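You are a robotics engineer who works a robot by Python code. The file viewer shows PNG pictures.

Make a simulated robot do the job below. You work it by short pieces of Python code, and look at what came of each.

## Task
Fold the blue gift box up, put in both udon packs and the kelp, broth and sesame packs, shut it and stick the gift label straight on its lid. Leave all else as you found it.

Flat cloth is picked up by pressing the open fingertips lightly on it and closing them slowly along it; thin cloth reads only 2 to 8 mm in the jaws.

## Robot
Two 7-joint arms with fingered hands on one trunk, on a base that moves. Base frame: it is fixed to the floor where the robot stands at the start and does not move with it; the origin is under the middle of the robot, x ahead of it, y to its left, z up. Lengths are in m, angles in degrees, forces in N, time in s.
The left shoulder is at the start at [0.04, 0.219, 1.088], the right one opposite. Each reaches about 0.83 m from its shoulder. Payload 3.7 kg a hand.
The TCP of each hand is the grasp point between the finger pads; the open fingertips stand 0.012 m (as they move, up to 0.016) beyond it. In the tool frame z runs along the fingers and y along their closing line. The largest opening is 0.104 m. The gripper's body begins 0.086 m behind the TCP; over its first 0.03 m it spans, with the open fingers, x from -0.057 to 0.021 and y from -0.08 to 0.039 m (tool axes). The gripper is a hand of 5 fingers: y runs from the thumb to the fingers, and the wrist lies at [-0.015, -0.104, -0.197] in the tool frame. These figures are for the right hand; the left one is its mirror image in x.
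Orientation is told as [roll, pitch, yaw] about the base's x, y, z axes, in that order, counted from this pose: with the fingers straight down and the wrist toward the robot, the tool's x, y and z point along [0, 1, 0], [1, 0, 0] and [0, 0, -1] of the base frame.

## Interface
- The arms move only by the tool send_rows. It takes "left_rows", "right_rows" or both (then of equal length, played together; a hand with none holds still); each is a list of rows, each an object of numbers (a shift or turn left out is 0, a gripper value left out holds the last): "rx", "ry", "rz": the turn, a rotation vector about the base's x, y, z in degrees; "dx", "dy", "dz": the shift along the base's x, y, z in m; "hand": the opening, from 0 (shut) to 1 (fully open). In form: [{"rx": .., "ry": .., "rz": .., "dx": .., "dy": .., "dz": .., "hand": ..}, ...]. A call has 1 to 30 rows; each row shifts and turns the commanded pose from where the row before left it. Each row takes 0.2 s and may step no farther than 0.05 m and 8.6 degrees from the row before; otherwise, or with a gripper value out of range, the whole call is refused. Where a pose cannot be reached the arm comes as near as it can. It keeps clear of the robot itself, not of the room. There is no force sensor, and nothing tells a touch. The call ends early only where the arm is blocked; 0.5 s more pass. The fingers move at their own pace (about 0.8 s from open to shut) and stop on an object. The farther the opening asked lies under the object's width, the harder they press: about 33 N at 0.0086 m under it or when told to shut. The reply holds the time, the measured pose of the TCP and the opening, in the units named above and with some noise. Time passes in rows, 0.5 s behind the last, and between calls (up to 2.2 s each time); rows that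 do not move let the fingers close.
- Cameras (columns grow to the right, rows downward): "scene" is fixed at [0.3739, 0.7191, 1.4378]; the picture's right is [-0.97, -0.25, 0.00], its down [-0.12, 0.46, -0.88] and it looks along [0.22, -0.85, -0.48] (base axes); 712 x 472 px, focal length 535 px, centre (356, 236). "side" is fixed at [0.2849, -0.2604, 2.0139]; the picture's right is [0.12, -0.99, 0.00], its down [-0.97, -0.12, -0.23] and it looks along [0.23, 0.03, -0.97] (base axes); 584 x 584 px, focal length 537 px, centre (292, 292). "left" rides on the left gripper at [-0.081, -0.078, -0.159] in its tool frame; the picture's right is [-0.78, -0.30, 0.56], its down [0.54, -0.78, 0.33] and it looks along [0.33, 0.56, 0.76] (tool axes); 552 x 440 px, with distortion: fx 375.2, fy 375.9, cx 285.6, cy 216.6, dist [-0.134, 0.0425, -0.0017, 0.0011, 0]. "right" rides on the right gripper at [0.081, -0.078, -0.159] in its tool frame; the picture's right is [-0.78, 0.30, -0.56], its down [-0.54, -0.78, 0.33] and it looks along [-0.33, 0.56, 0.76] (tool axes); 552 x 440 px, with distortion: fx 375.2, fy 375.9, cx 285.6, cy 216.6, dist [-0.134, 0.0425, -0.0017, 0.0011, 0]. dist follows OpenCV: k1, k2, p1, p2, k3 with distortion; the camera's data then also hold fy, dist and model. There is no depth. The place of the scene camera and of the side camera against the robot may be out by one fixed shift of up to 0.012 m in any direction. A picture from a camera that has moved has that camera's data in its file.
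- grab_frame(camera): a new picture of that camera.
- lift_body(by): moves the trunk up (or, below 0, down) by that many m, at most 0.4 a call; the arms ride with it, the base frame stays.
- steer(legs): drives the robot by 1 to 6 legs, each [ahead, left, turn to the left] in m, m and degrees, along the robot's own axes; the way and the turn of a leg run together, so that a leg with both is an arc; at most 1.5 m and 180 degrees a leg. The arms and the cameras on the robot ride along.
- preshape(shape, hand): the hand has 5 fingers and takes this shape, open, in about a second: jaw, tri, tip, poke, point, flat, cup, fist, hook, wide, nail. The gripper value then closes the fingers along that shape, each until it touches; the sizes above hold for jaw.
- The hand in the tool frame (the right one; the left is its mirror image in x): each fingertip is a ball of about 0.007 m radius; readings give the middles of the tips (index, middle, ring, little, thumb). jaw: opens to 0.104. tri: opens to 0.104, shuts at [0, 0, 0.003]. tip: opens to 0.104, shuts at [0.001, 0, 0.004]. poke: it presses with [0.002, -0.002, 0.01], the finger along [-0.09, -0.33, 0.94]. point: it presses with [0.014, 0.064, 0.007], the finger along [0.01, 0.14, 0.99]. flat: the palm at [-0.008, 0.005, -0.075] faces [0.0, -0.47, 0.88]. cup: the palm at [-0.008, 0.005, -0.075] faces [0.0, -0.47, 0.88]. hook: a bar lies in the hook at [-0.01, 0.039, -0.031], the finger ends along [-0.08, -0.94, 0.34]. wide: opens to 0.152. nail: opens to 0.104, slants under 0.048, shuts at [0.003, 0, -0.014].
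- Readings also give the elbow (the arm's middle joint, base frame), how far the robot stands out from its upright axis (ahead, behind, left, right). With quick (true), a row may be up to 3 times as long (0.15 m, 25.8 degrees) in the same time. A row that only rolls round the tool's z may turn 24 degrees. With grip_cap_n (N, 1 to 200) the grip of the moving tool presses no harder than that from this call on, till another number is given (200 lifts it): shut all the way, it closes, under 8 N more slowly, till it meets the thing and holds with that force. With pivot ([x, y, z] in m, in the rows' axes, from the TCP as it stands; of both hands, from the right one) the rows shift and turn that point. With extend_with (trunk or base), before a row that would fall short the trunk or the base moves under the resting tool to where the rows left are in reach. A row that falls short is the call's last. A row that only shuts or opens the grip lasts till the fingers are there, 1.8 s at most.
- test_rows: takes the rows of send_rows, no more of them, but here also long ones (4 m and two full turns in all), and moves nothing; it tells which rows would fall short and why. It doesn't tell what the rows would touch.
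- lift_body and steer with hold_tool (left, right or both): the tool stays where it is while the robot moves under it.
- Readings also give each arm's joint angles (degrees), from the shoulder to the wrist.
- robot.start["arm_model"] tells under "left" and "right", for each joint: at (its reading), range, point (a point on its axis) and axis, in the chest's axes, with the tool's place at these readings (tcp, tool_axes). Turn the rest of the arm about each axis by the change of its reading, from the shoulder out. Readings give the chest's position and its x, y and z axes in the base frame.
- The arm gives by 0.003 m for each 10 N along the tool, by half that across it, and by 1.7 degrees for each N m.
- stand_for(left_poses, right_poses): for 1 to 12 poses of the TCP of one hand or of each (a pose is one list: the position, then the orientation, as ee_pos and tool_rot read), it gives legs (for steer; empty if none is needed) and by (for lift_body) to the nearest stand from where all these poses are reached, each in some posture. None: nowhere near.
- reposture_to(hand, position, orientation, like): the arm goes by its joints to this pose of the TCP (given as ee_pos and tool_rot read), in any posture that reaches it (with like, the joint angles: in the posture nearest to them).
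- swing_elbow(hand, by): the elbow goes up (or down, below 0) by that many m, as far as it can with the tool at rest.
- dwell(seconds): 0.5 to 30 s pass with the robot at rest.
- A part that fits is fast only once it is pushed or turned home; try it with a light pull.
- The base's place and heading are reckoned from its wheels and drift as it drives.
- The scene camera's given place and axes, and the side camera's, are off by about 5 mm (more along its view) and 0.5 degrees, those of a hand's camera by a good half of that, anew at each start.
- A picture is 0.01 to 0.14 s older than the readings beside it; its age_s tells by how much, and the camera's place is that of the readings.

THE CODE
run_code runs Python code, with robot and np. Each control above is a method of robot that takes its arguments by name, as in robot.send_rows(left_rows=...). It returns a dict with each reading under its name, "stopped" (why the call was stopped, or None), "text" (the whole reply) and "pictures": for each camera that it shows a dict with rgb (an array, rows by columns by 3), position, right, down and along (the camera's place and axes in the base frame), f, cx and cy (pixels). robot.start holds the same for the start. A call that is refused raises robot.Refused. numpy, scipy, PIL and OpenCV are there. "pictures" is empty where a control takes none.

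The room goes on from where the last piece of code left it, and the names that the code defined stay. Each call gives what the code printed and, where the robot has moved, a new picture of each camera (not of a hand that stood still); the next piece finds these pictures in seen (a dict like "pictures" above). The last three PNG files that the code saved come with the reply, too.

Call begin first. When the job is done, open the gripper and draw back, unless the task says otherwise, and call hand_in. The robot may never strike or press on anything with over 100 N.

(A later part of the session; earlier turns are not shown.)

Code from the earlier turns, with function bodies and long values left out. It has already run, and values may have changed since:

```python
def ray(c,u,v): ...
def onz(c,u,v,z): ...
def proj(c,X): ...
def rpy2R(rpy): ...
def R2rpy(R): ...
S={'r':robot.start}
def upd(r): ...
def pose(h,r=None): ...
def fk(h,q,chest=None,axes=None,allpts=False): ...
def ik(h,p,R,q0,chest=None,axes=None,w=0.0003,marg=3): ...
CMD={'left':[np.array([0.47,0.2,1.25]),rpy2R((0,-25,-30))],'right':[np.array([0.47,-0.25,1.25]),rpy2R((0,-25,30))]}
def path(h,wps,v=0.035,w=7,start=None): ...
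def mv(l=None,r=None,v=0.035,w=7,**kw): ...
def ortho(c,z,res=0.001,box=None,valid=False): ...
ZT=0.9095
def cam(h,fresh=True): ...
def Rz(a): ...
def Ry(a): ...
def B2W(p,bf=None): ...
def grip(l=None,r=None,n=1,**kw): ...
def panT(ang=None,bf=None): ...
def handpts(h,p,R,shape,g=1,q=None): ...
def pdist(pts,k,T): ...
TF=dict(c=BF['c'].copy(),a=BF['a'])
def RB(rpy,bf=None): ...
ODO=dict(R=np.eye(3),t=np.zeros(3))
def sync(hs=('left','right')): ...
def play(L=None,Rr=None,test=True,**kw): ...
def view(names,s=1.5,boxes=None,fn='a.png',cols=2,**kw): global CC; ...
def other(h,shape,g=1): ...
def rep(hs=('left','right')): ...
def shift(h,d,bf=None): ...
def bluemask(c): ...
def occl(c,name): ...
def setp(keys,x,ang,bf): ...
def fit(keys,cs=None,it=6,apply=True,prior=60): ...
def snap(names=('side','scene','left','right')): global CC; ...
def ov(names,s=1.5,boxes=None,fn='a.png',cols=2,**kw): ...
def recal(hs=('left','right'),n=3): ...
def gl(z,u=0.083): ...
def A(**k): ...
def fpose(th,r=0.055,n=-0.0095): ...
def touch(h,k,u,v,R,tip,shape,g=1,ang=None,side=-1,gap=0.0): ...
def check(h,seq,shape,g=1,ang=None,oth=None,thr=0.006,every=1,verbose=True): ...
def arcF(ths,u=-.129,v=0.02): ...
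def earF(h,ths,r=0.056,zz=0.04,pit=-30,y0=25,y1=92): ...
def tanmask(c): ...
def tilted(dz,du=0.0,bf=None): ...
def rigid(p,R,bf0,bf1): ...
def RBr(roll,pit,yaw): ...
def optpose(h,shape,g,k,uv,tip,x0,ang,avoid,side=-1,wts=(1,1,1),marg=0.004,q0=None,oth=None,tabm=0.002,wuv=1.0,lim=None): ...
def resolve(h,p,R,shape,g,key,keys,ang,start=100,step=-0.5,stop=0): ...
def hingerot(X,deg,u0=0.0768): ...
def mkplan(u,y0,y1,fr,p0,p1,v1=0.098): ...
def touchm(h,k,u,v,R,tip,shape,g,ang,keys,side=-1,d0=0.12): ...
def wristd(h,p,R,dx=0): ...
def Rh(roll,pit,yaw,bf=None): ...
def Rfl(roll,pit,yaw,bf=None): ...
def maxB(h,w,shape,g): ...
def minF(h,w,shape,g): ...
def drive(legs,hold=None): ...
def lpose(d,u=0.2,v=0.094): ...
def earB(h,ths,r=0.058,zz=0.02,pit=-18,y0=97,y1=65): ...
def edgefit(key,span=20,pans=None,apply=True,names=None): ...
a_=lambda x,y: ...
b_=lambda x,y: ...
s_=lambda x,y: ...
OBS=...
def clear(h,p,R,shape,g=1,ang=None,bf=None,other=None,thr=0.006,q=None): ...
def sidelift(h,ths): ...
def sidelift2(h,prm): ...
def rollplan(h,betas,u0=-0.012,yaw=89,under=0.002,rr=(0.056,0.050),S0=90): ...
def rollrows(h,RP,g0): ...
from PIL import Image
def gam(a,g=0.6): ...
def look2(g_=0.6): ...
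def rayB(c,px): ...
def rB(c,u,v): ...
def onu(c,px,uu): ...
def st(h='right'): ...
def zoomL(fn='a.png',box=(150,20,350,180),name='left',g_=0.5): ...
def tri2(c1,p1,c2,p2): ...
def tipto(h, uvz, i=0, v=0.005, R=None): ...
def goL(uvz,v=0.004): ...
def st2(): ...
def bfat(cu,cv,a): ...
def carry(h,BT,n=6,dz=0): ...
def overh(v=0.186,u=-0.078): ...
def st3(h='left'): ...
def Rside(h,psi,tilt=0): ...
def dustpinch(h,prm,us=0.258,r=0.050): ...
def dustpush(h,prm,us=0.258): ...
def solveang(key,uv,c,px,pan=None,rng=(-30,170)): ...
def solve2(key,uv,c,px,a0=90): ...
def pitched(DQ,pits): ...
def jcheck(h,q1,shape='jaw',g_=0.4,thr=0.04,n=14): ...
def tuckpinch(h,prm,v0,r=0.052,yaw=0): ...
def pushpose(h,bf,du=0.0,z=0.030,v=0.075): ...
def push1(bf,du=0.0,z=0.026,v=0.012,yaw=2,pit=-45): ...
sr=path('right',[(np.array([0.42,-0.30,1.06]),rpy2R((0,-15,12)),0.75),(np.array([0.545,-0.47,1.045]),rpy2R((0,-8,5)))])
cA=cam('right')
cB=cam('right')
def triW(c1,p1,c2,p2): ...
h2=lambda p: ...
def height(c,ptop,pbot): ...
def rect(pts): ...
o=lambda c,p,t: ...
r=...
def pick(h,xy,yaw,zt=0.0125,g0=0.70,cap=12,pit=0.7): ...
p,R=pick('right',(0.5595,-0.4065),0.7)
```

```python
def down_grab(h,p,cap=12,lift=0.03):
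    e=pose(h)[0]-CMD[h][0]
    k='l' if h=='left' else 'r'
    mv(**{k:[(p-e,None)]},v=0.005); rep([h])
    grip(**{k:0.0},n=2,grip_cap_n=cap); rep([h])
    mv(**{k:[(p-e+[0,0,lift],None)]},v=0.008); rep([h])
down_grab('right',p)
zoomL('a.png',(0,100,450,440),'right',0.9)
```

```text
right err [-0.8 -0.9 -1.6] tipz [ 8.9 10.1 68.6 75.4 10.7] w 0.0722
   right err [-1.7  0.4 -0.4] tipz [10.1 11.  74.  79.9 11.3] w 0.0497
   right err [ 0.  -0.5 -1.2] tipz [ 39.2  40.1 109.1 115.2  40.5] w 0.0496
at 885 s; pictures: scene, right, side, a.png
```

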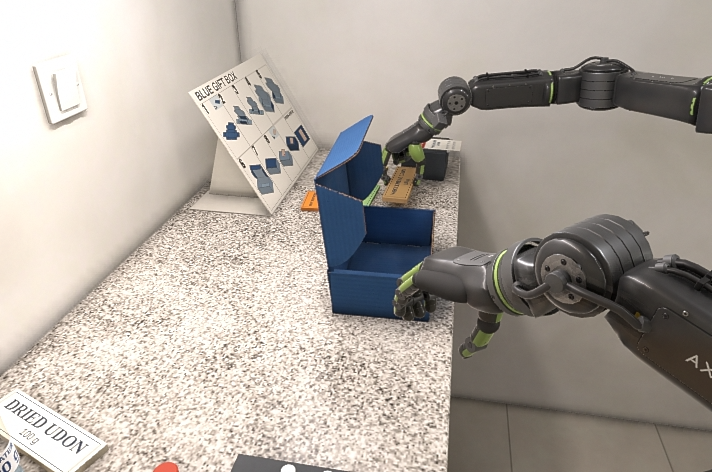

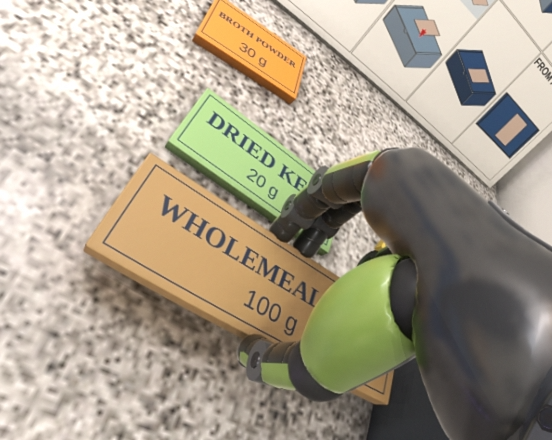

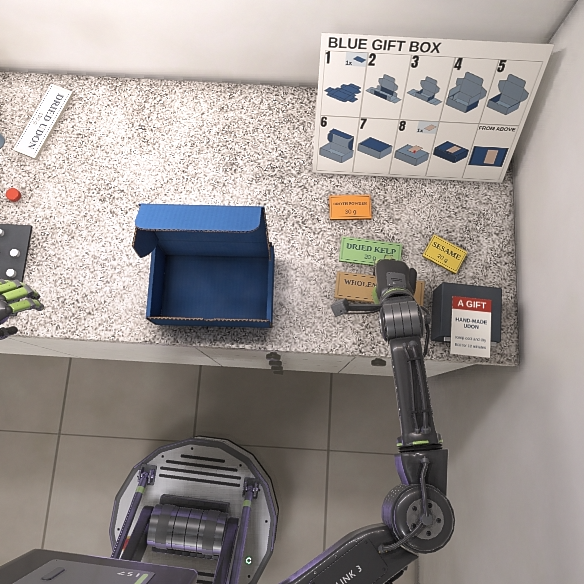

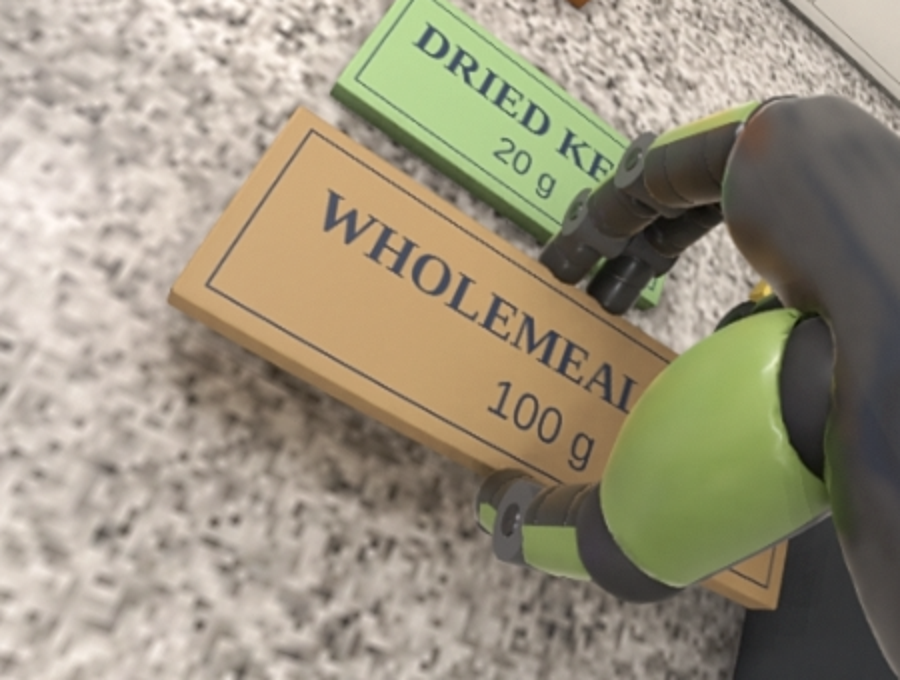

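```python
def tobox(h,uv,zc=0.112,via=None,yaw=0,shape_g=0.5):
    R=RB((0,0.7,yaw)); p0=CMD[h][0]
    wps=[(np.array([p0[0],p0[1],ZT+zc]),None)]+(via or [])+[(B2W((-0.06,-0.20,zc)),RB((0,-6,yaw+5))),(B2W((-0.055,uv[1]-0.02,zc)),RB((0,-8,yaw+3))),(B2W((uv[0]-0.004,uv[1],zc)),R)]
    s=path(h,wps,v=0.02,w=4); check(h,s,'jaw',shape_g,thr=0.02)
    return s
s=tobox('right',(0.0,0.0))
play(Rr=s); rep(['right']); print(S['r']['right_joint angles'])
snap(); fit(['x','y','a','L'])
```

```text
right n 25 ik err 0.0 q end [ 90.  27. -87.  87.  60. -72.  58.] {'Sr': (19.7, 'th2', 16), 'Dr': (17.1, 'm0', 16), 'F': (19.2, 'th2', 22)}
   right err [-0.1  1.9 -2.5] tipz [104.7 105.5 175.2 180.6 106.1] w 0.0497
[89.7, 26.6, -87.6, 87.1, 59.0, -71.6, 58.7]
fit {'x': -0.2, 'y': 0.0, 'a': 0.1, 'L': -2.3} med px 0.82 | box in counter frame [-37.5 -54.2   0. ] 2.57
at 891 s; pictures: scene, right, side
```

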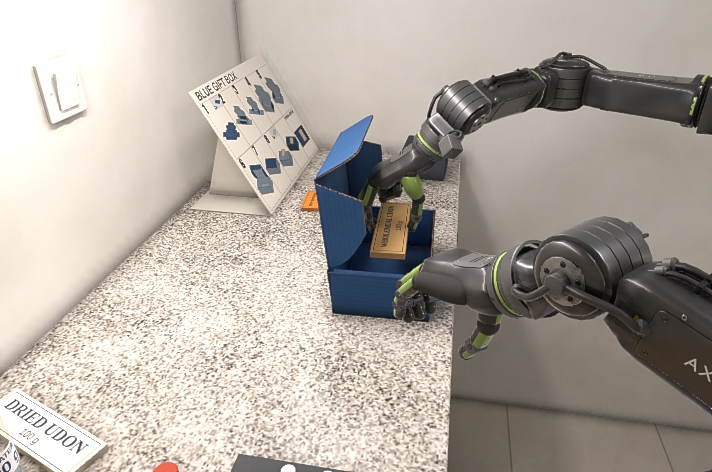

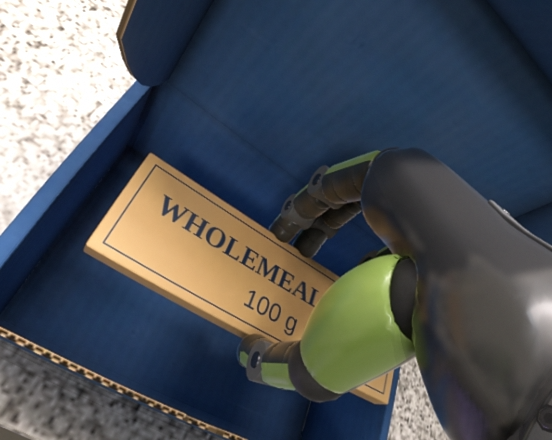

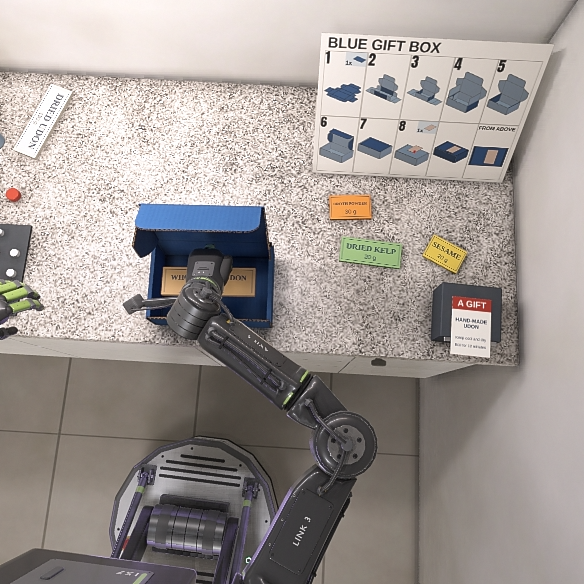

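```python
def put(h,uv,z,gopen=0.62,yaw=0,zc=0.112):
    k='l' if h=='left' else 'r'
    mv(**{k:[(B2W((uv[0],uv[1],z+0.014)),None)]},v=0.012); r=robot.dwell(seconds=0.5); upd(r)
    e=pose(h)[0]-CMD[h][0]; print('e',(e*1000).round(1))
    mv(**{k:[(B2W((uv[0],uv[1],z))-e,None)]},v=0.004); rep([h])
    grip(**{k:gopen},n=3); rep([h])
    mv(**{k:[(B2W((uv[0],uv[1],z+0.025))-e,None)]},v=0.008)
    mv(**{k:[(B2W((uv[0]-0.006,uv[1],zc)),None)]},v=0.02)
put('right',(0.002,0.0),0.016)
snap(); fit(['x','y','a','L']); zoomL('a.png',(0,100,450,440),'right',0.8)
```

```text
e [-0.6 -0.2 -1.9]
   right err [-0.1 -0.3 -0.6] tipz [13.4 12.9 83.  88.5 13.8] w 0.0487
   right err [-0.1 -0.5 -0.6] tipz [12.3 12.9 73.4 79.3 15. ] w 0.065
fit {'x': 0.2, 'y': 0.0, 'a': -0.2, 'L': -2.3} med px 0.75 | box in counter frame [-37.3 -54.2   0. ] 2.38
at 899 s; pictures: scene, right, side, a.png
```

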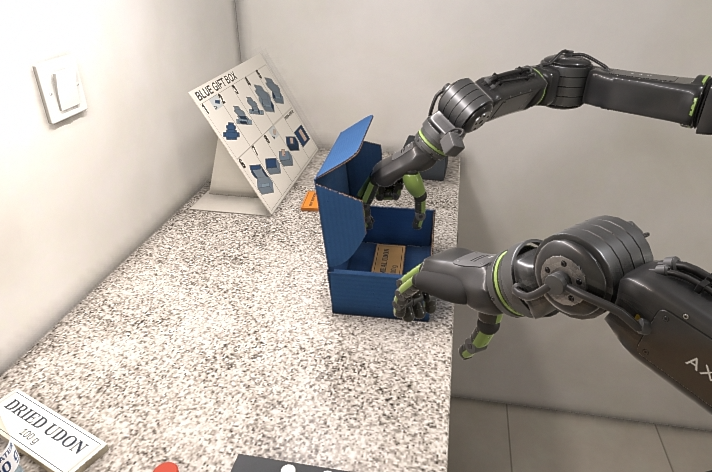

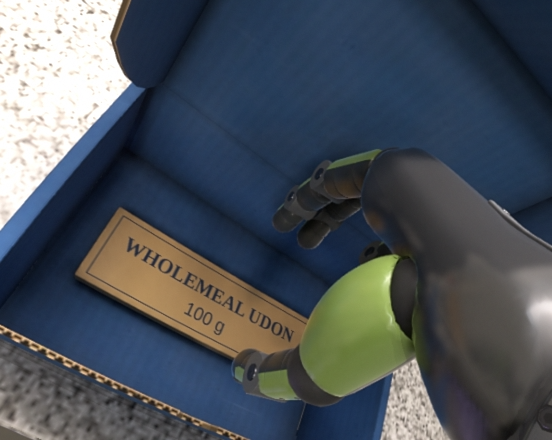

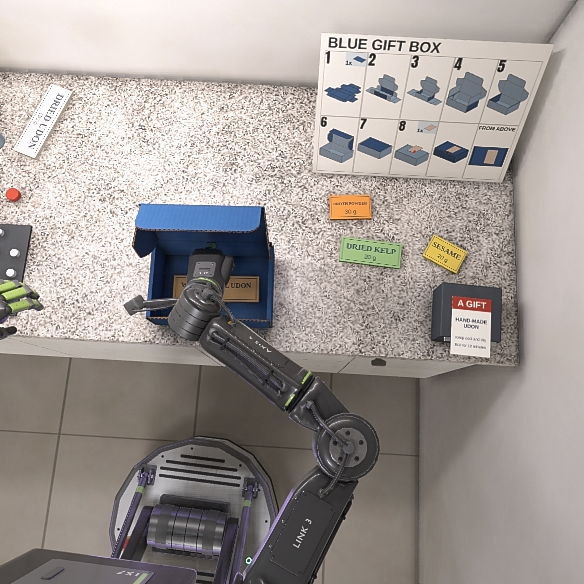

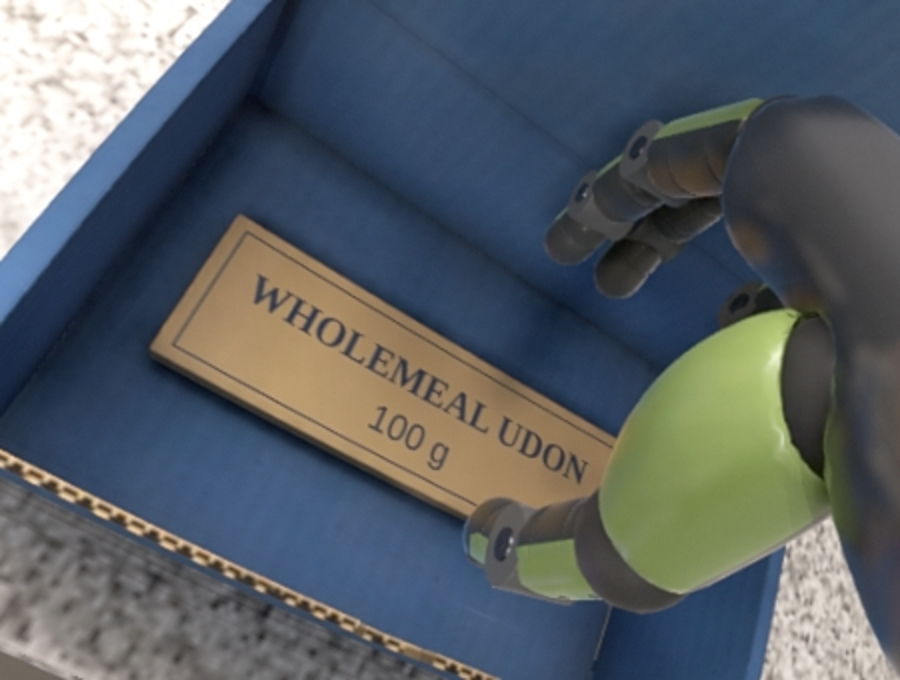

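```python
mv(r=[(B2W((-0.07,-0.02,0.13)),RB((0,-10,8))),(np.array([0.42,-0.22,1.08]),rpy2R((0,-15,25)))],v=0.03)
sl=path('left',[(np.array([0.55,0.27,1.08]),rpy2R((0,-30,-25))),(np.array([0.66,0.36,1.07]),rpy2R((0,-35,-15)))])
check('left',sl,'jaw',0.5,thr=0.03); play(L=sl); recal()
cA=cam('left'); Image.fromarray(cA['rgb']).resize((1104,880),Image.BICUBIC).save('a.png')
sl=path('left',[(np.array([0.64,0.22,1.08]),rpy2R((0,-35,25)))]); check('left',sl,'jaw',0.5,thr=0.03); play(L=sl); r=robot.dwell(seconds=0.5); upd(r)
cB=cam('left'); Image.fromarray(cB['rgb']).resize((1104,880),Image.BICUBIC).save('b.png'); print(S['r']['left_joint angles'])
```

```text
left n 10 ik err 0.0 q end [ 71.  47. -60.  59.  88. -26. -18.] {}
left n 6 ik err 0.0 q end [ 65.  22. -53.  79.  -5. -77.  64.] {'T': (19.9, 'cam', 5), 'Dl': (27.8, 'cam', 5)}
[67.7, 24.3, -58.1, 78.7, -1.9, -76.6, 67.5]
at 908 s; pictures: scene, right, left, side, a.png, b.png
```

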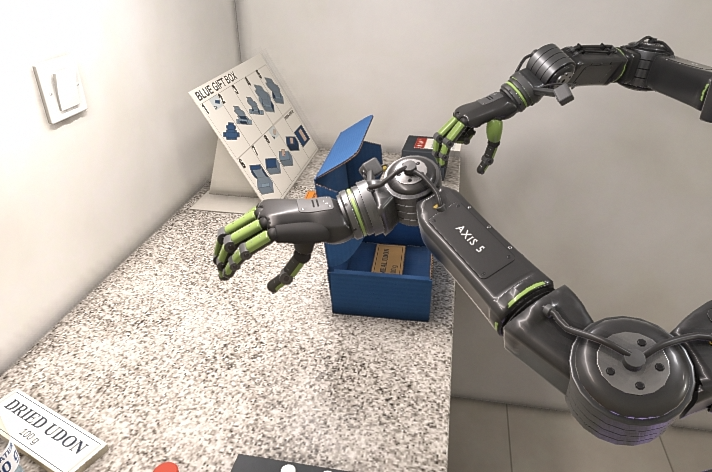

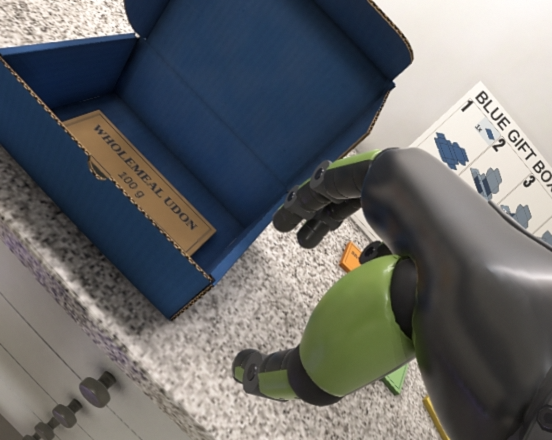

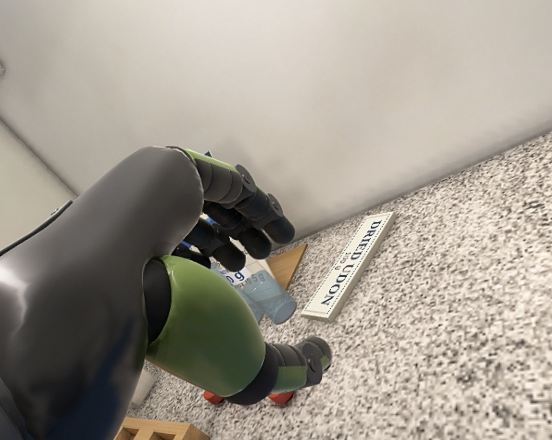

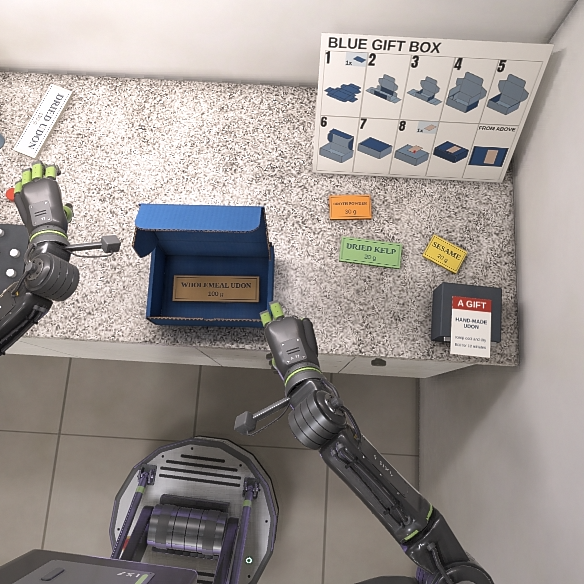

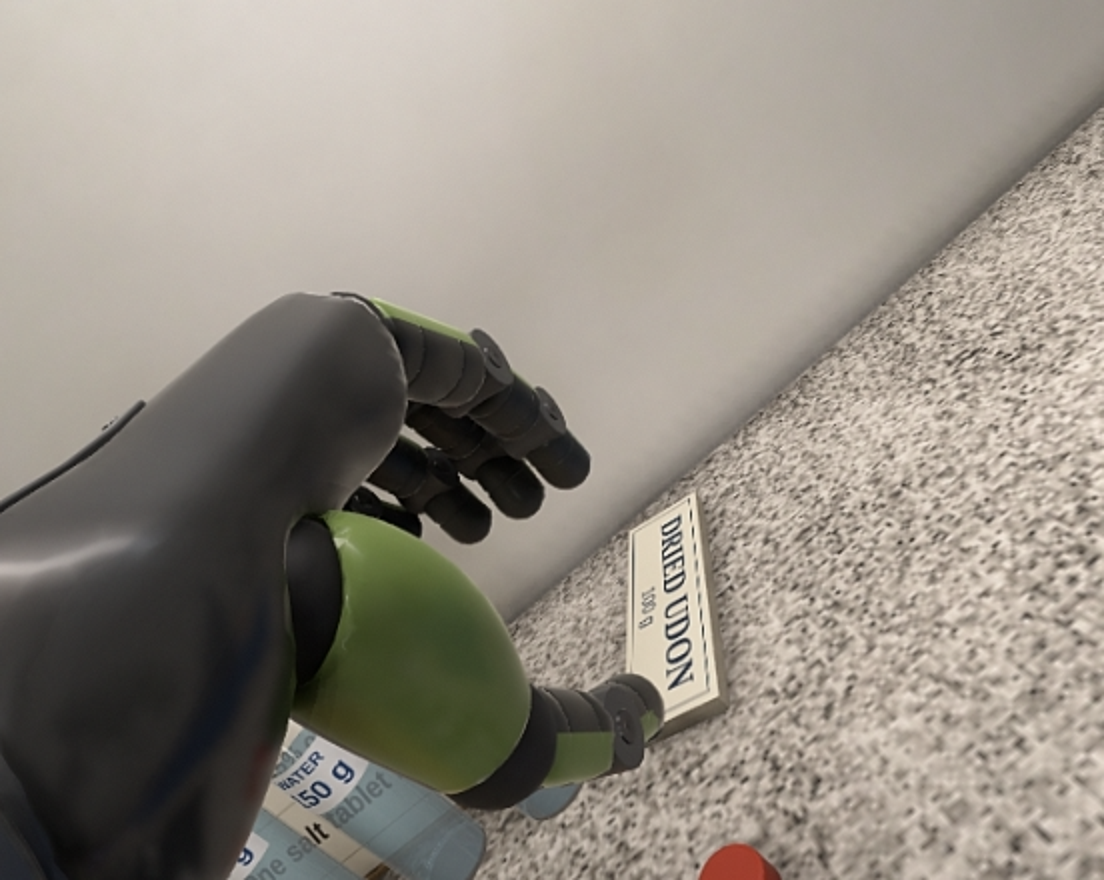

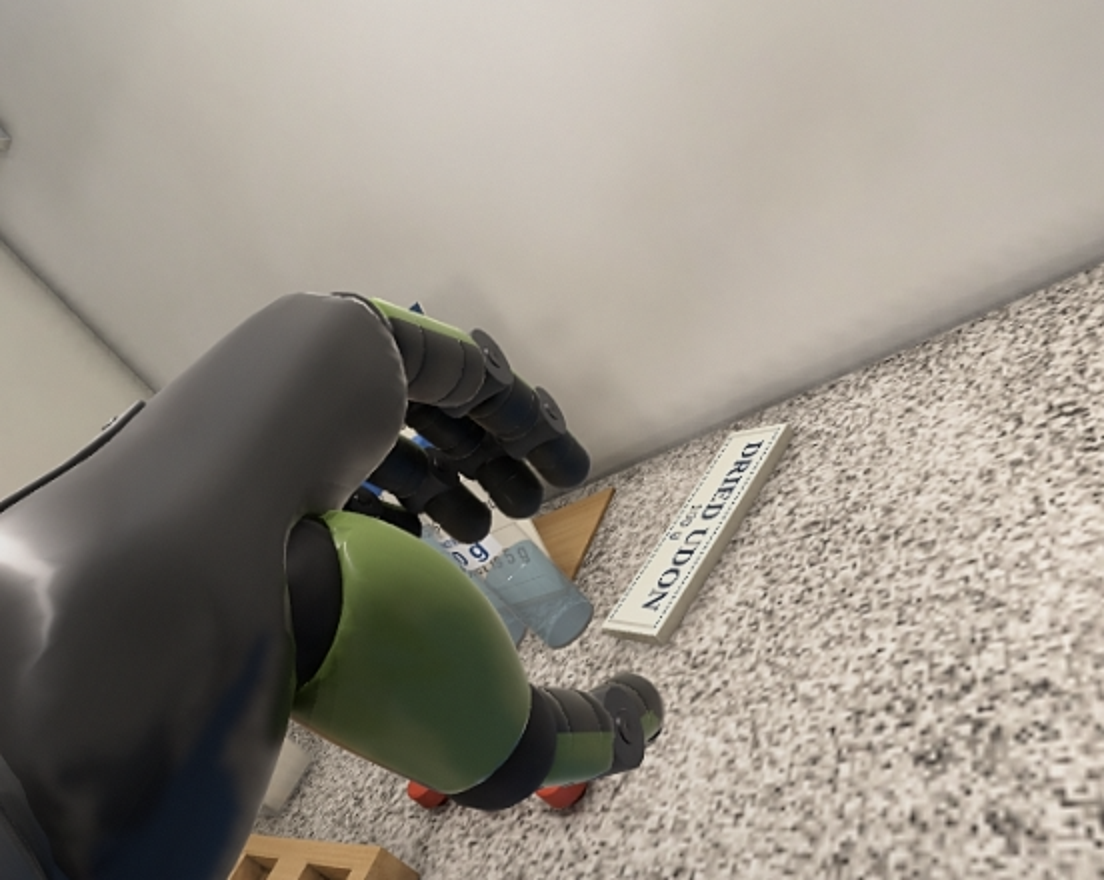

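```python
P=[o(cB,p,.013) for p in [(731,432),(786,424),(657,632),(602,627)]]; print(np.round(P,4))
print([o(cA,p,.013).round(4) for p in [(630,530),(694,491),(720,695)]])
print('tri',triW(cA,h2((694,491)),cB,h2((786,424))),triW(cA,h2((720,695)),cB,h2((657,632))))
print('bottle base edge',[o(cB,p,0).round(3) for p in [(592,608),(585,635),(555,648)]],'stand',o(cB,(612,490),0.005).round(3),o(cB,(575,580),0.005).round(3))
print('wall',[o(cB,p,0).round(3) for p in [(700,440),(1000,305)]])
print('cap',o(cA,(735,865),0.018).round(3))
im=ortho(cB,ZT+0.013,0.0007,(0.62,1.02,0.2,0.62)); Image.fromarray(im).save('a.png')
```

```text
[[0.9547 0.379  0.9225]
 [0.9386 0.3273 0.9225]
 [0.7706 0.3726 0.9225]
 [0.7822 0.4242 0.9225]]
[array([0.9574, 0.3797, 0.9225]), array([0.943 , 0.3286, 0.9225]), array([0.7693, 0.3746, 0.9225])]
tri (array([0.9407, 0.3284, 0.9225]), 0.0022) (array([0.7725, 0.3753, 0.9201]), 0.0005)
bottle base edge [array([0.815, 0.463, 0.91 ]), array([0.791, 0.457, 0.91 ]), array([0.783, 0.483, 0.91 ])] stand [0.947 0.507 0.914] [0.843 0.493 0.914]
wall [array([0.983, 0.428, 0.91 ]), array([1.006, 0.188, 0.91 ])]
cap [0.685 0.396 0.928]
at 908 s; pictures: a.png
```

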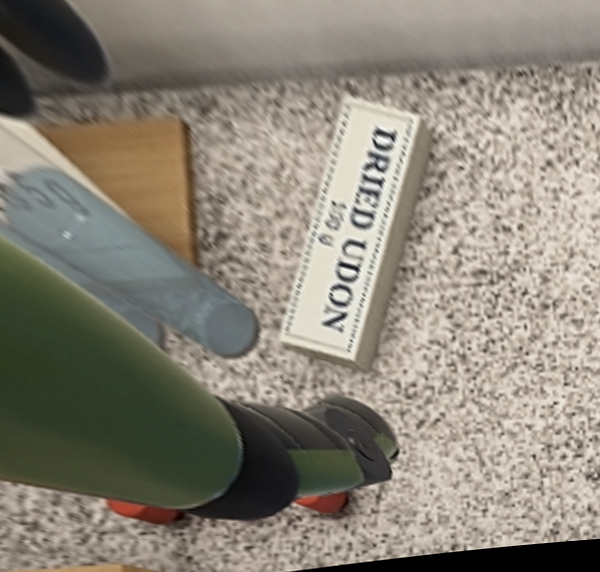

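```python
UD=dict(c=np.array([0.862,0.376]),a=-14.7)
inv=lambda X:(np.array(X)-ODO['t'])@ODO['R']
UD0=dict(c=inv([0.862,0.376,ZT]),a=-14.7-np.degrees(np.arctan2(ODO['R'][1,0],ODO['R'][0,0])))
b=inv([0.797,0.468,ZT]); OBS['bottle']=((b[0]-0.019,b[1]-0.019,0.9),(b[0]+0.019,0.9,1.12)); OBS['sign']=((0.84,0.495,0.9),(1.0,0.9,1.2)); OBS.pop('tubes'); 
sl=path('left',[(np.array([0.55,0.27,1.09]),rpy2R((0,-30,-5))),(np.array([0.38,0.36,1.08]),rpy2R((0,-25,-5))),(np.array([0.27,0.52,1.08]),rpy2R((0,-25,60)))])
check('left',sl,'jaw',0.5,thr=0.03); play(L=sl); print(S['r']['left_joint angles'],S['r']['stands out'])
c=cam('left'); Image.fromarray(gam(c['rgb'],0.8)).resize((1104,880),Image.BICUBIC).save('a.png')
```

```text
left n 21 ik err 0.0 q end [ 55. 103. -58. 138.  32. -93. 100.] {}
[49.8, 102.6, -53.3, 137.4, 31.9, -92.8, 100.3] [0.558, 0.31, 0.604, 0.579]
at 913 s; pictures: scene, left, side, a.png
```

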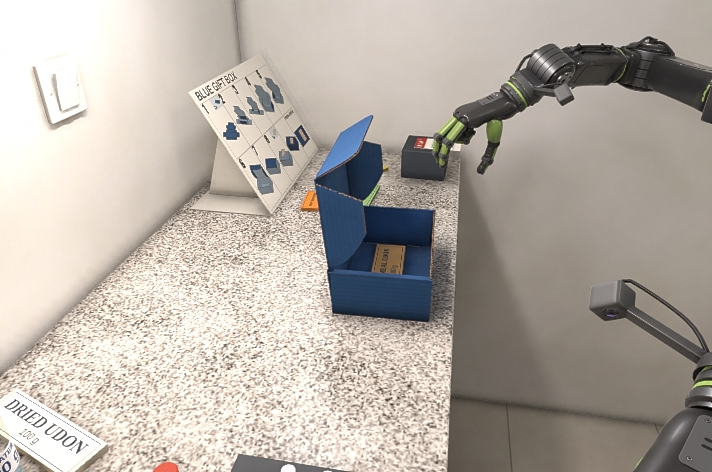

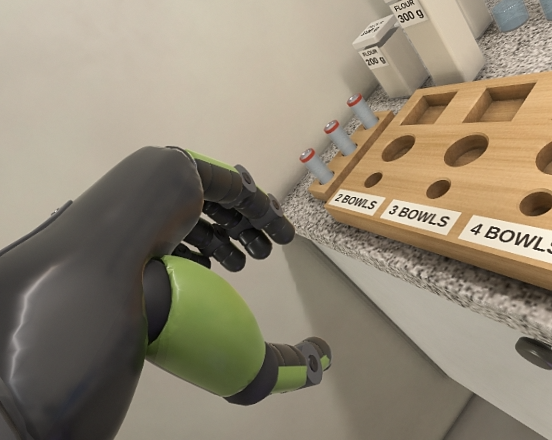

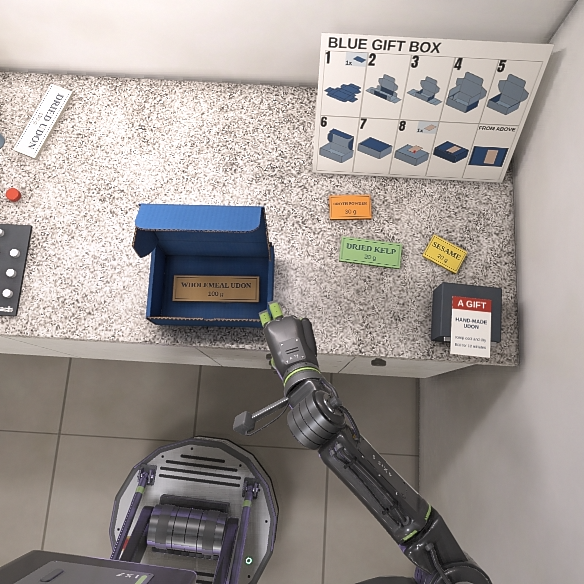

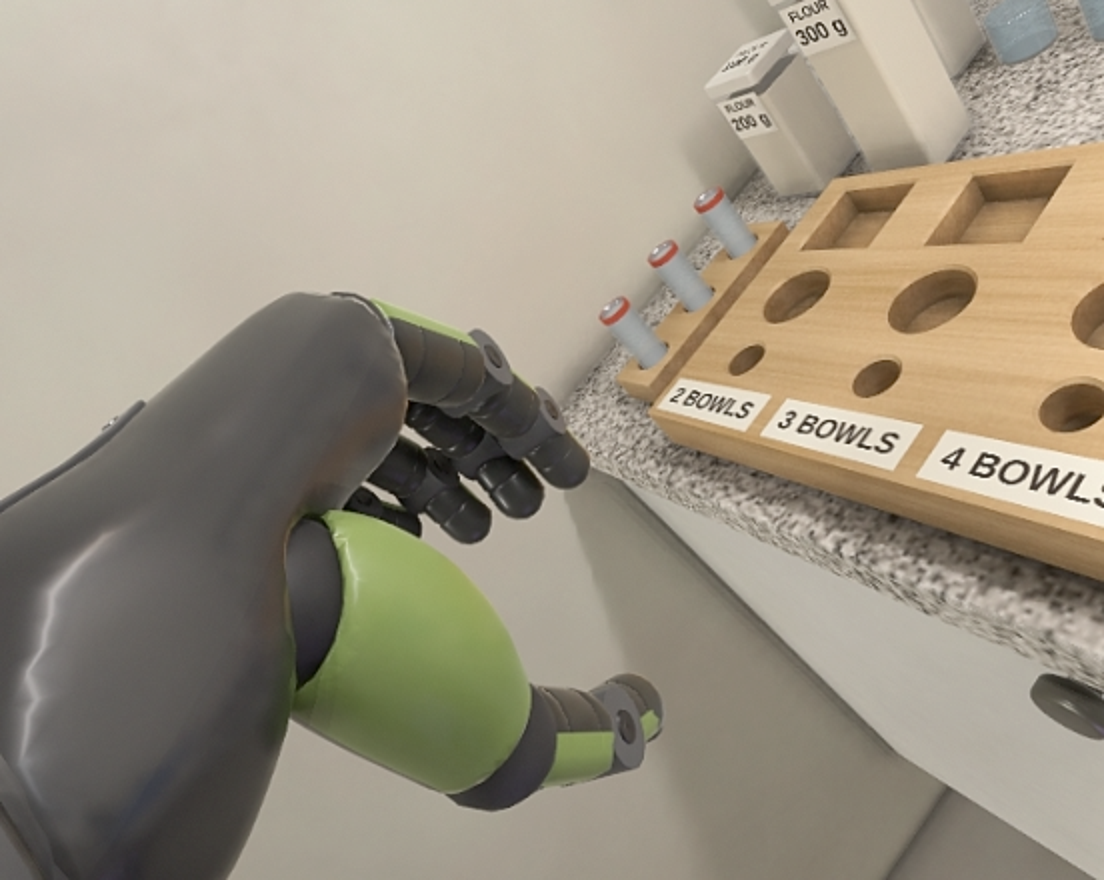

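```python
print([o(c,p,0).round(3) for p in [(563,405),(600,360),(740,190)]], o(c,(945,790),-ZT).round(3),o(c,(888,878),-ZT).round(3))
print('knob',[np.array(onz(c,535,352,z)).round(3) for z in (0.80,0.83)])
print('rack',[o(c,p,0.03).round(3) for p in [(655,408),(832,180),(1100,520)]])
for p,rpy in [((0.30,0.16,0.92),(0,-25,-25)),((0.26,0.20,0.88),(0,-25,-20)),((0.25,0.15,0.85),(0,-30,-30))]:
    q,er=ik('left',np.array(p),rpy2R(rpy),np.array([10,20,-30,120,10,-50,20.]),marg=1); print(q.round(0),er,fk('left',q,allpts=True)[2][[3,5]].round(2))
for pit in (15,22):
    R=Rz(UD['a'])@Ry(-pit)@Rz(90)@rpy2R((0,0,0)); X=np.r_[UD['c'],ZT+0.013]
    print(robot.stand_for(right_poses=[list(map(float,X))+list(map(float,R2rpy(R)))])['text'][:300])
```

```text
[array([0.365, 0.957, 0.91 ]), array([0.418, 0.962, 0.91 ]), array([0.638, 0.98 , 0.91 ])] [0.366 0.963 0.   ] [0.21 0.95 0.  ]
knob [array([0.375, 0.537, 0.8  ]), array([0.367, 0.523, 0.83 ])]
rack [array([0.381, 0.784, 0.94 ]), array([0.601, 0.804, 0.94 ]), array([0.403, 0.502, 0.94 ])]
[-12.  42. -15. 141.  18. -51.  21.] 4.948294950855754e-07 [[-0.07  0.43  0.97]
 [ 0.14  0.25  1.05]]
[-32.  39.  -4. 141.  13. -38.  19.] 8.312561789500162e-07 [[-0.16  0.42  0.99]
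 [ 0.1   0.27  1.01]]
[-30.  42. -16. 134.   8. -23.  18.] 7.808840815741794e-07 [[-0.14  0.43  0.99]
 [ 0.09  0.26  0.97]]
legs: [[0.15, 0.3, 0.0], [0.0, 0.0, 60.0]]
by: -0.1
legs: [[0.15, 0.3, 0.0], [0.0, 0.0, 60.0]]
by: -0.1
at 913 s; pictures: scene, side
```

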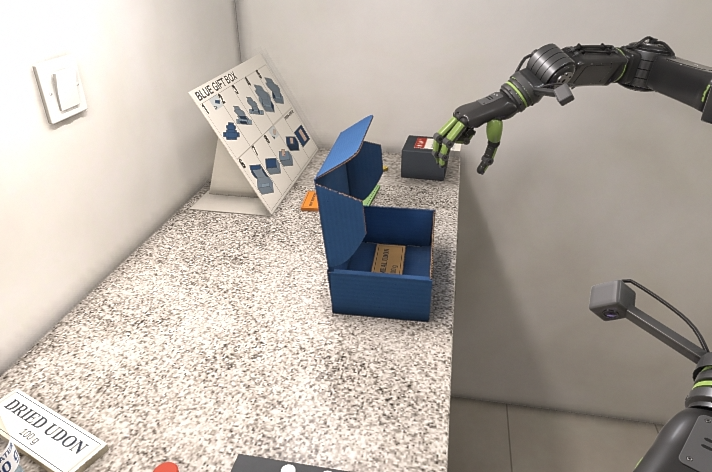

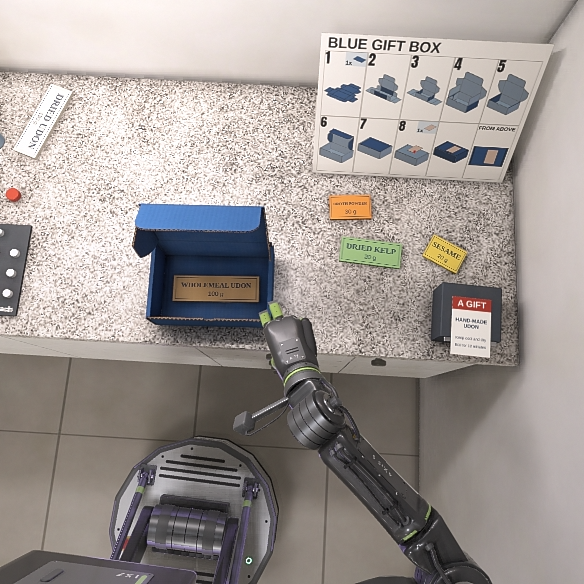

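```python
OBS['wallL']=((-1,0.93,0),(2,1.5,2))
sl=path('left',[(np.array([0.28,0.40,1.02]),rpy2R((0,-25,10))),(np.array([0.25,0.28,0.90]),rpy2R((0,-25,-20)),0.1),(np.array([0.24,0.22,0.86]),rpy2R((0,-25,-25)))])
check('left',sl,'jaw',0.3,thr=0.03); play(L=sl)
sr=path('right',[(np.array([0.36,-0.27,1.12]),rpy2R((0,-15,20)))]); check('right',sr,'jaw',0.6,thr=0.03); play(Rr=sr)
print(S['r']['left_joint angles'],S['r']['right_joint angles'],S['r']['stands out'],S['r']['left_elbow'],S['r']['right_elbow'],S['r']['robot x, y, heading'])
def sweep(poses,n=10):
    b0=np.array(S['r']['robot x, y, heading']); worst={}; T=panT()
    P={h:handpts(h,*pose(h),'jaw',0.6,np.array(S['r'][h+'_joint angles'])) for h in ('left','right')}
    prev=b0
    for b1 in poses:
        for t in np.linspace(0,1,n):
            b=prev*(1-t)+np.array(b1)*t
            for h,(pts,rs,tag) in P.items():
                W=(pts-[b0[0],b0[1],0])@Rz(b[2]-b0[2]).T+[b[0],b[1],0]; po=(W-ODO['t'])@ODO['R']
                ds={k:(np.linalg.norm(np.maximum(0,np.maximum(np.array(lo)-po,po-np.array(hi))),axis=1)-rs).min() for k,(lo,hi) in OBS.items()}
                for k in ('L','T','Dl','Dr','F','Sl','Sr'): ds[k]=(pdist(W,k,T)-rs).min()
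                C=(W-TF['c'])@Rz(TF['a']); ds['counter']=(np.hypot(np.maximum(0,-0.1613-C[:,0]),np.maximum(0,C[:,2]))-rs).min()
                for k,d in ds.items():
                    if d<0.07 and d<worst.get((h,k),(9,))[0]: worst[(h,k)]=(round(float(d),3),b.round(2).tolist())
        prev=np.array(b1)
    print(worst)
sweep([(-0.079,0.33,0),(-0.079,0.33,60),(0.01,0.33,60)])
```

```text
left n 16 ik err 0.013 q end [  82.   78. -145.  137.  -50.  -46.  115.] {}
TEST: left hand would fall short: row 4, 5, 6, 8, 9, 10, 11, 12, 14, 15, 16 (row 4: joint 4 at its end (1 is at the shoulder); short by 0.017 m and 6.0 degrees; another posture of the arm reaches the last pose; with extend_with the robot looks for a place from which the rows are in reach)
left fingertips at the last pose, as now bent (base frame): [[0.267, 0.201, 0.87], [0.274, 0.217, 0.871], [0.28, 0.233, 0.873], [0.283, 0.247, 0.886], [0.215, 0.232, 0.843]]
Traceback (most recent call last):
  File "code191", line 3, in <module>
    check('left',sl,'jaw',0.3,thr=0.03); play(L=sl)
                                         ~~~~^^^^^^
  File "code18", line 51, in play
    if 'every row is in reach' not in tx: print('TEST:',tx);raise RuntimeError('out of reach')
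                                                            ^^^^^^^^^^^^^^^^^^^^^^^^^^^^^^^^^^
RuntimeError: out of reach
at 913 s; pictures: scene, side
```

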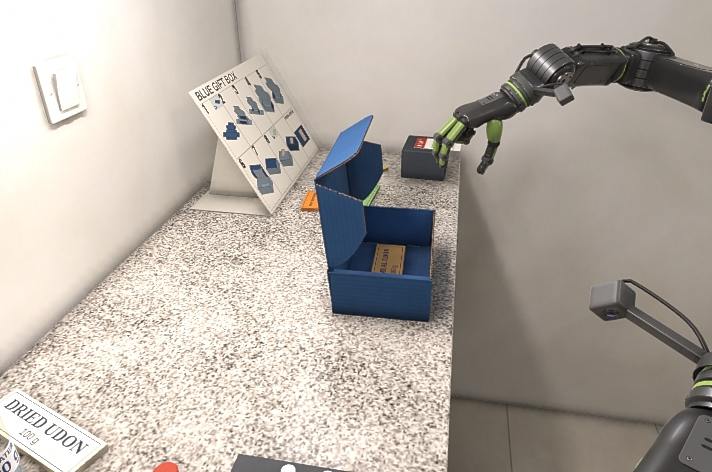

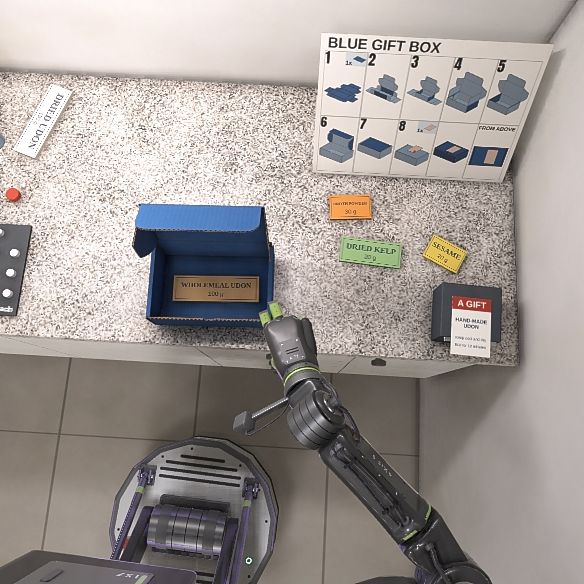

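```python
sl=path('left',[(np.array([0.22,0.54,0.95]),rpy2R((0,-22,45)),0.1),(np.array([0.22,0.45,0.82]),rpy2R((0,-22,15))),(np.array([0.23,0.27,0.80]),rpy2R((0,-25,-20)))])
check('left',sl,'jaw',0.3,thr=0.03); play(L=sl)
sr=path('right',[(np.array([0.38,-0.29,1.12]),rpy2R((0,-15,22)))]); check('right',sr,'jaw',0.6,thr=0.03); play(Rr=sr)
print(S['r']['left_joint angles'],S['r']['right_joint angles'],S['r']['stands out'],S['r']['left_elbow'],S['r']['right_elbow'],S['r']['robot x, y, heading'])
def sweep(poses,n=10):
    b0=np.array(S['r']['robot x, y, heading']); worst={}; T=panT()
    P={h:handpts(h,*pose(h),'jaw',0.6,np.array(S['r'][h+'_joint angles'])) for h in ('left','right')}
    prev=b0
    for b1 in poses:
        for t in np.linspace(0,1,n):
            b=prev*(1-t)+np.array(b1)*t
            for h,(pts,rs,tag) in P.items():
                W=(pts-[b0[0],b0[1],0])@Rz(b[2]-b0[2]).T+[b[0],b[1],0]; po=(W-ODO['t'])@ODO['R']
                ds={k:(np.linalg.norm(np.maximum(0,np.maximum(np.array(lo)-po,po-np.array(hi))),axis=1)-rs).min() for k,(lo,hi) in OBS.items()}
                for k in ('L','T','Dl','Dr','F','Sl','Sr'): ds[k]=(pdist(W,k,T)-rs).min()
                C=(W-TF['c'])@Rz(TF['a']); ds['counter']=(np.hypot(np.maximum(0,-0.1613-C[:,0]),np.maximum(0,C[:,2]))-rs).min()
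                for k,d in ds.items():
                    if d<0.08 and d<worst.get((h,k),(9,))[0]: worst[(h,k)]=(round(float(d),3),b.round(2).tolist())
        prev=np.array(b1)
    print(worst)
sweep([(-0.079,0.33,0),(-0.079,0.33,60),(0.01,0.33,60)])
```

```text
left n 16 ik err 0.0 q end [  34.   81. -104.  125.  -64.  -44.  125.] {}
right n 3 ik err 0.0 q end [ 95.  84. -80. 123.  81. -53.  22.] {}
[37.2, 81.1, -107.3, 124.8, -64.8, -44.6, 125.4] [94.4, 83.5, -78.8, 123.0, 80.6, -53.6, 22.8] [0.522, 0.311, 0.598, 0.599] [-0.0053, 0.5304, 1.1491] [0.0201, -0.5325, 1.2182] [-0.0787, 0.0025, 0.1]
{('left', 'counter'): (0.066, [-0.08, 0.33, 0.0]), ('left', 'wallL'): (0.013, [-0.08, 0.33, 6.67]), ('right', 'Dl'): (0.073, [-0.08, 0.33, 6.67]), ('right', 'T'): (0.077, [0.01, 0.33, 60.0])}
at 918 s; pictures: scene, right, left, side
```

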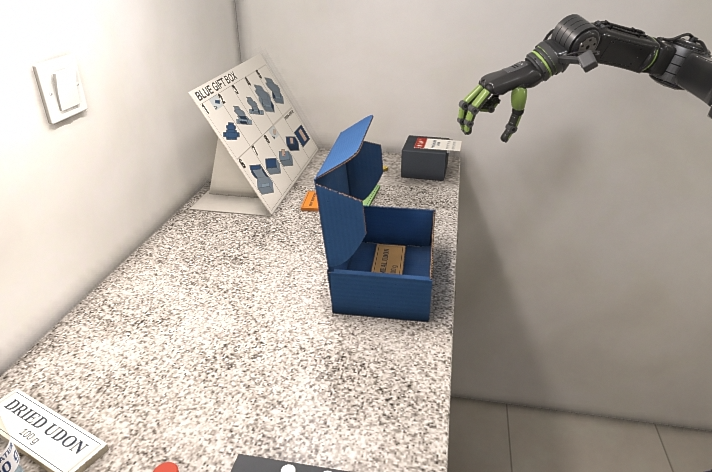

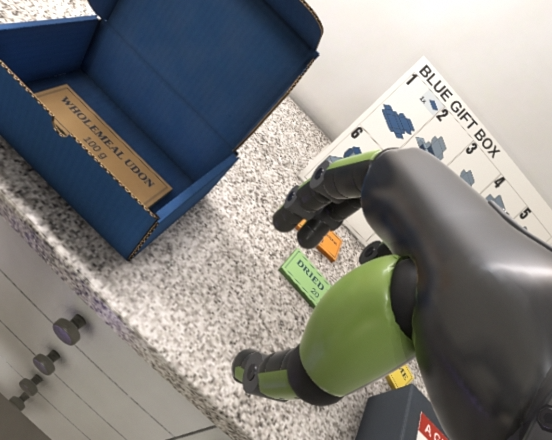

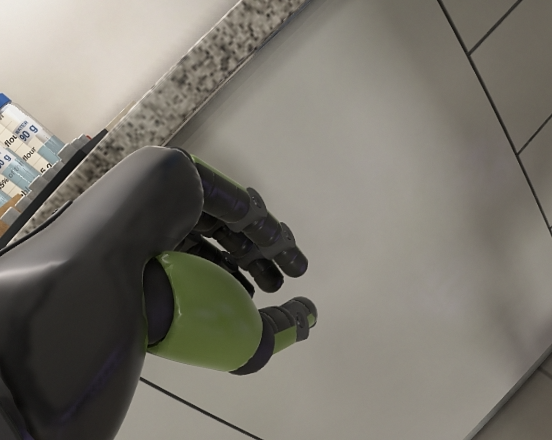

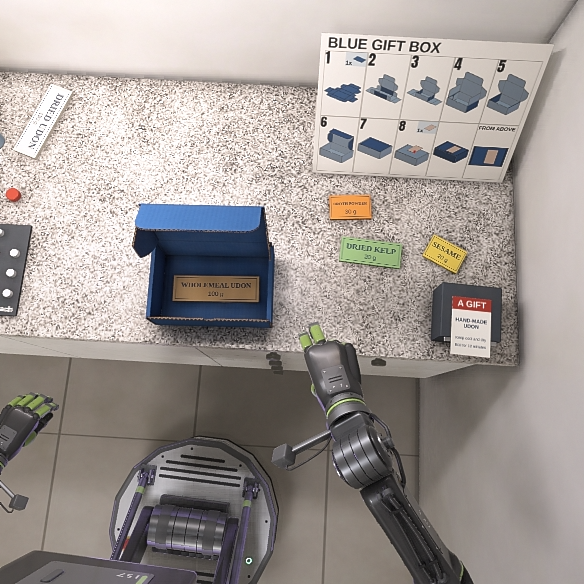

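```python
r=robot.swing_elbow(hand='left',by=-0.2); upd(r)
print(S['r']['left_joint angles'],S['r']['stands out'],S['r']['left_elbow'])
sweep([(-0.079,0.31,0),(-0.079,0.31,60),(0.0,0.35,60)])
for base in [(0.0,0.35,60),(0.0,0.35,68),(0.01,0.36,62)]:
  for pit in (15,20):
    R=Rz(UD['a'])@Ry(-pit)@Rz(90)@rpy2R((0,0,0)); X=np.r_[UD['c'],ZT+0.013]
    b0=np.array(S['r']['robot x, y, heading']); Ri=Rz(b0[2]-base[2])
    Xb=Ri@(X-[base[0],base[1],0])+[b0[0],b0[1],0]
    q,er=ik('right',Xb,Ri@R,np.array([60,70,-60,50,90,-50,0.]),marg=1); print(base,pit,q.round(0),round(er,4))
```

```text
[-45.3, 57.8, -7.1, 124.3, -44.0, -14.7, 85.0] [0.521, 0.309, 0.565, 0.6] [-0.1489, 0.4836, 1.0792]
{('left', 'counter'): (0.068, [-0.08, 0.31, 0.0]), ('right', 'Dl'): (0.071, [-0.08, 0.31, 6.67])}
(0.0, 0.35, 60) 15 [ 53.  70. -47.  31. 107. -55. -74.] 0.0
(0.0, 0.35, 60) 20 [ 47.  76. -49.  43. 109. -46. -70.] 0.0
(0.0, 0.35, 68) 15 [ 38.  86. -58.  38. 137. -47. -79.] 0.0
(0.0, 0.35, 68) 20 [ 47.  90. -74.  47. 141. -37. -80.] 0.0
(0.01, 0.36, 62) 15 [ 43.  79. -49.  41. 118. -50. -72.] 0.0
(0.01, 0.36, 62) 20 [ 42.  84. -57.  50. 122. -40. -71.] 0.0
at 921 s; pictures: scene, side
```

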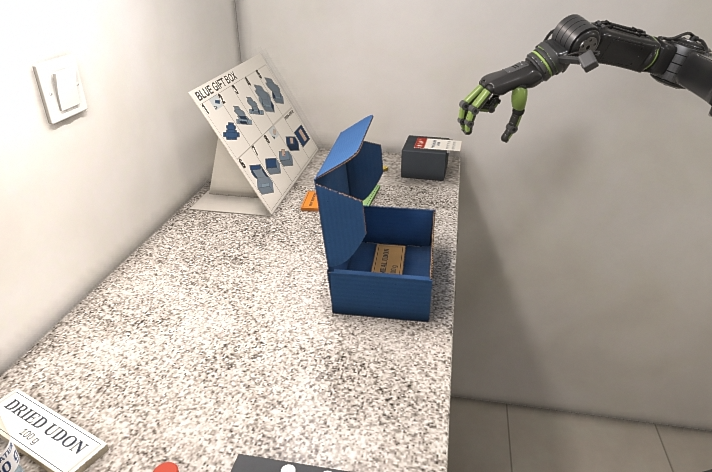

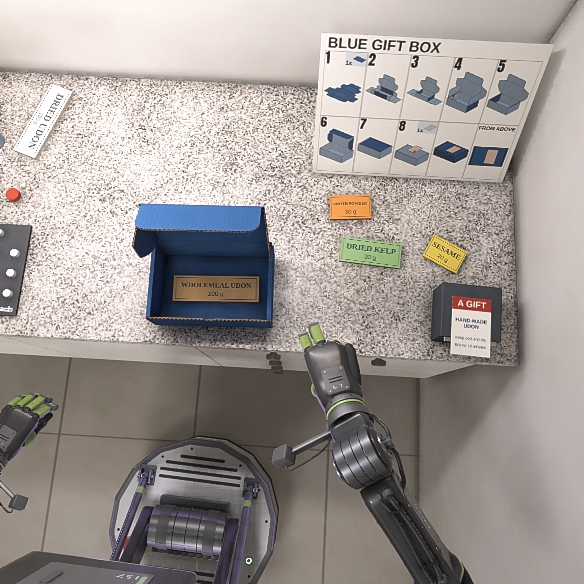

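```python
r=upd(robot.steer(legs=[[0,0.305,0],[0,0,60]])); print(r['robot x, y, heading'],r['stopped'])
b=np.array(r['robot x, y, heading']); d=Rz(-b[2])@np.array([0.005-b[0],0.35-b[1],0])
r=upd(robot.steer(legs=[[float(d[0]),float(d[1]),0]])); print(r['robot x, y, heading'],r['stopped']); recal()
print(pose('right')[0],R2rpy(pose('right')[1]),S['r']['right_joint angles'],S['r']['right_elbow'])
```

```text
[-0.0846, 0.3227, 59.1] None
[0.0121, 0.3522, 59.1] None
[0.4963 0.5951 1.1207] [ -0.2 -15.1  80.9] [94.1, 83.7, -79.0, 123.2, 80.3, -53.2, 22.9] [0.5125, 0.1551, 1.2193]
at 929 s; pictures: scene, right, left, side
```

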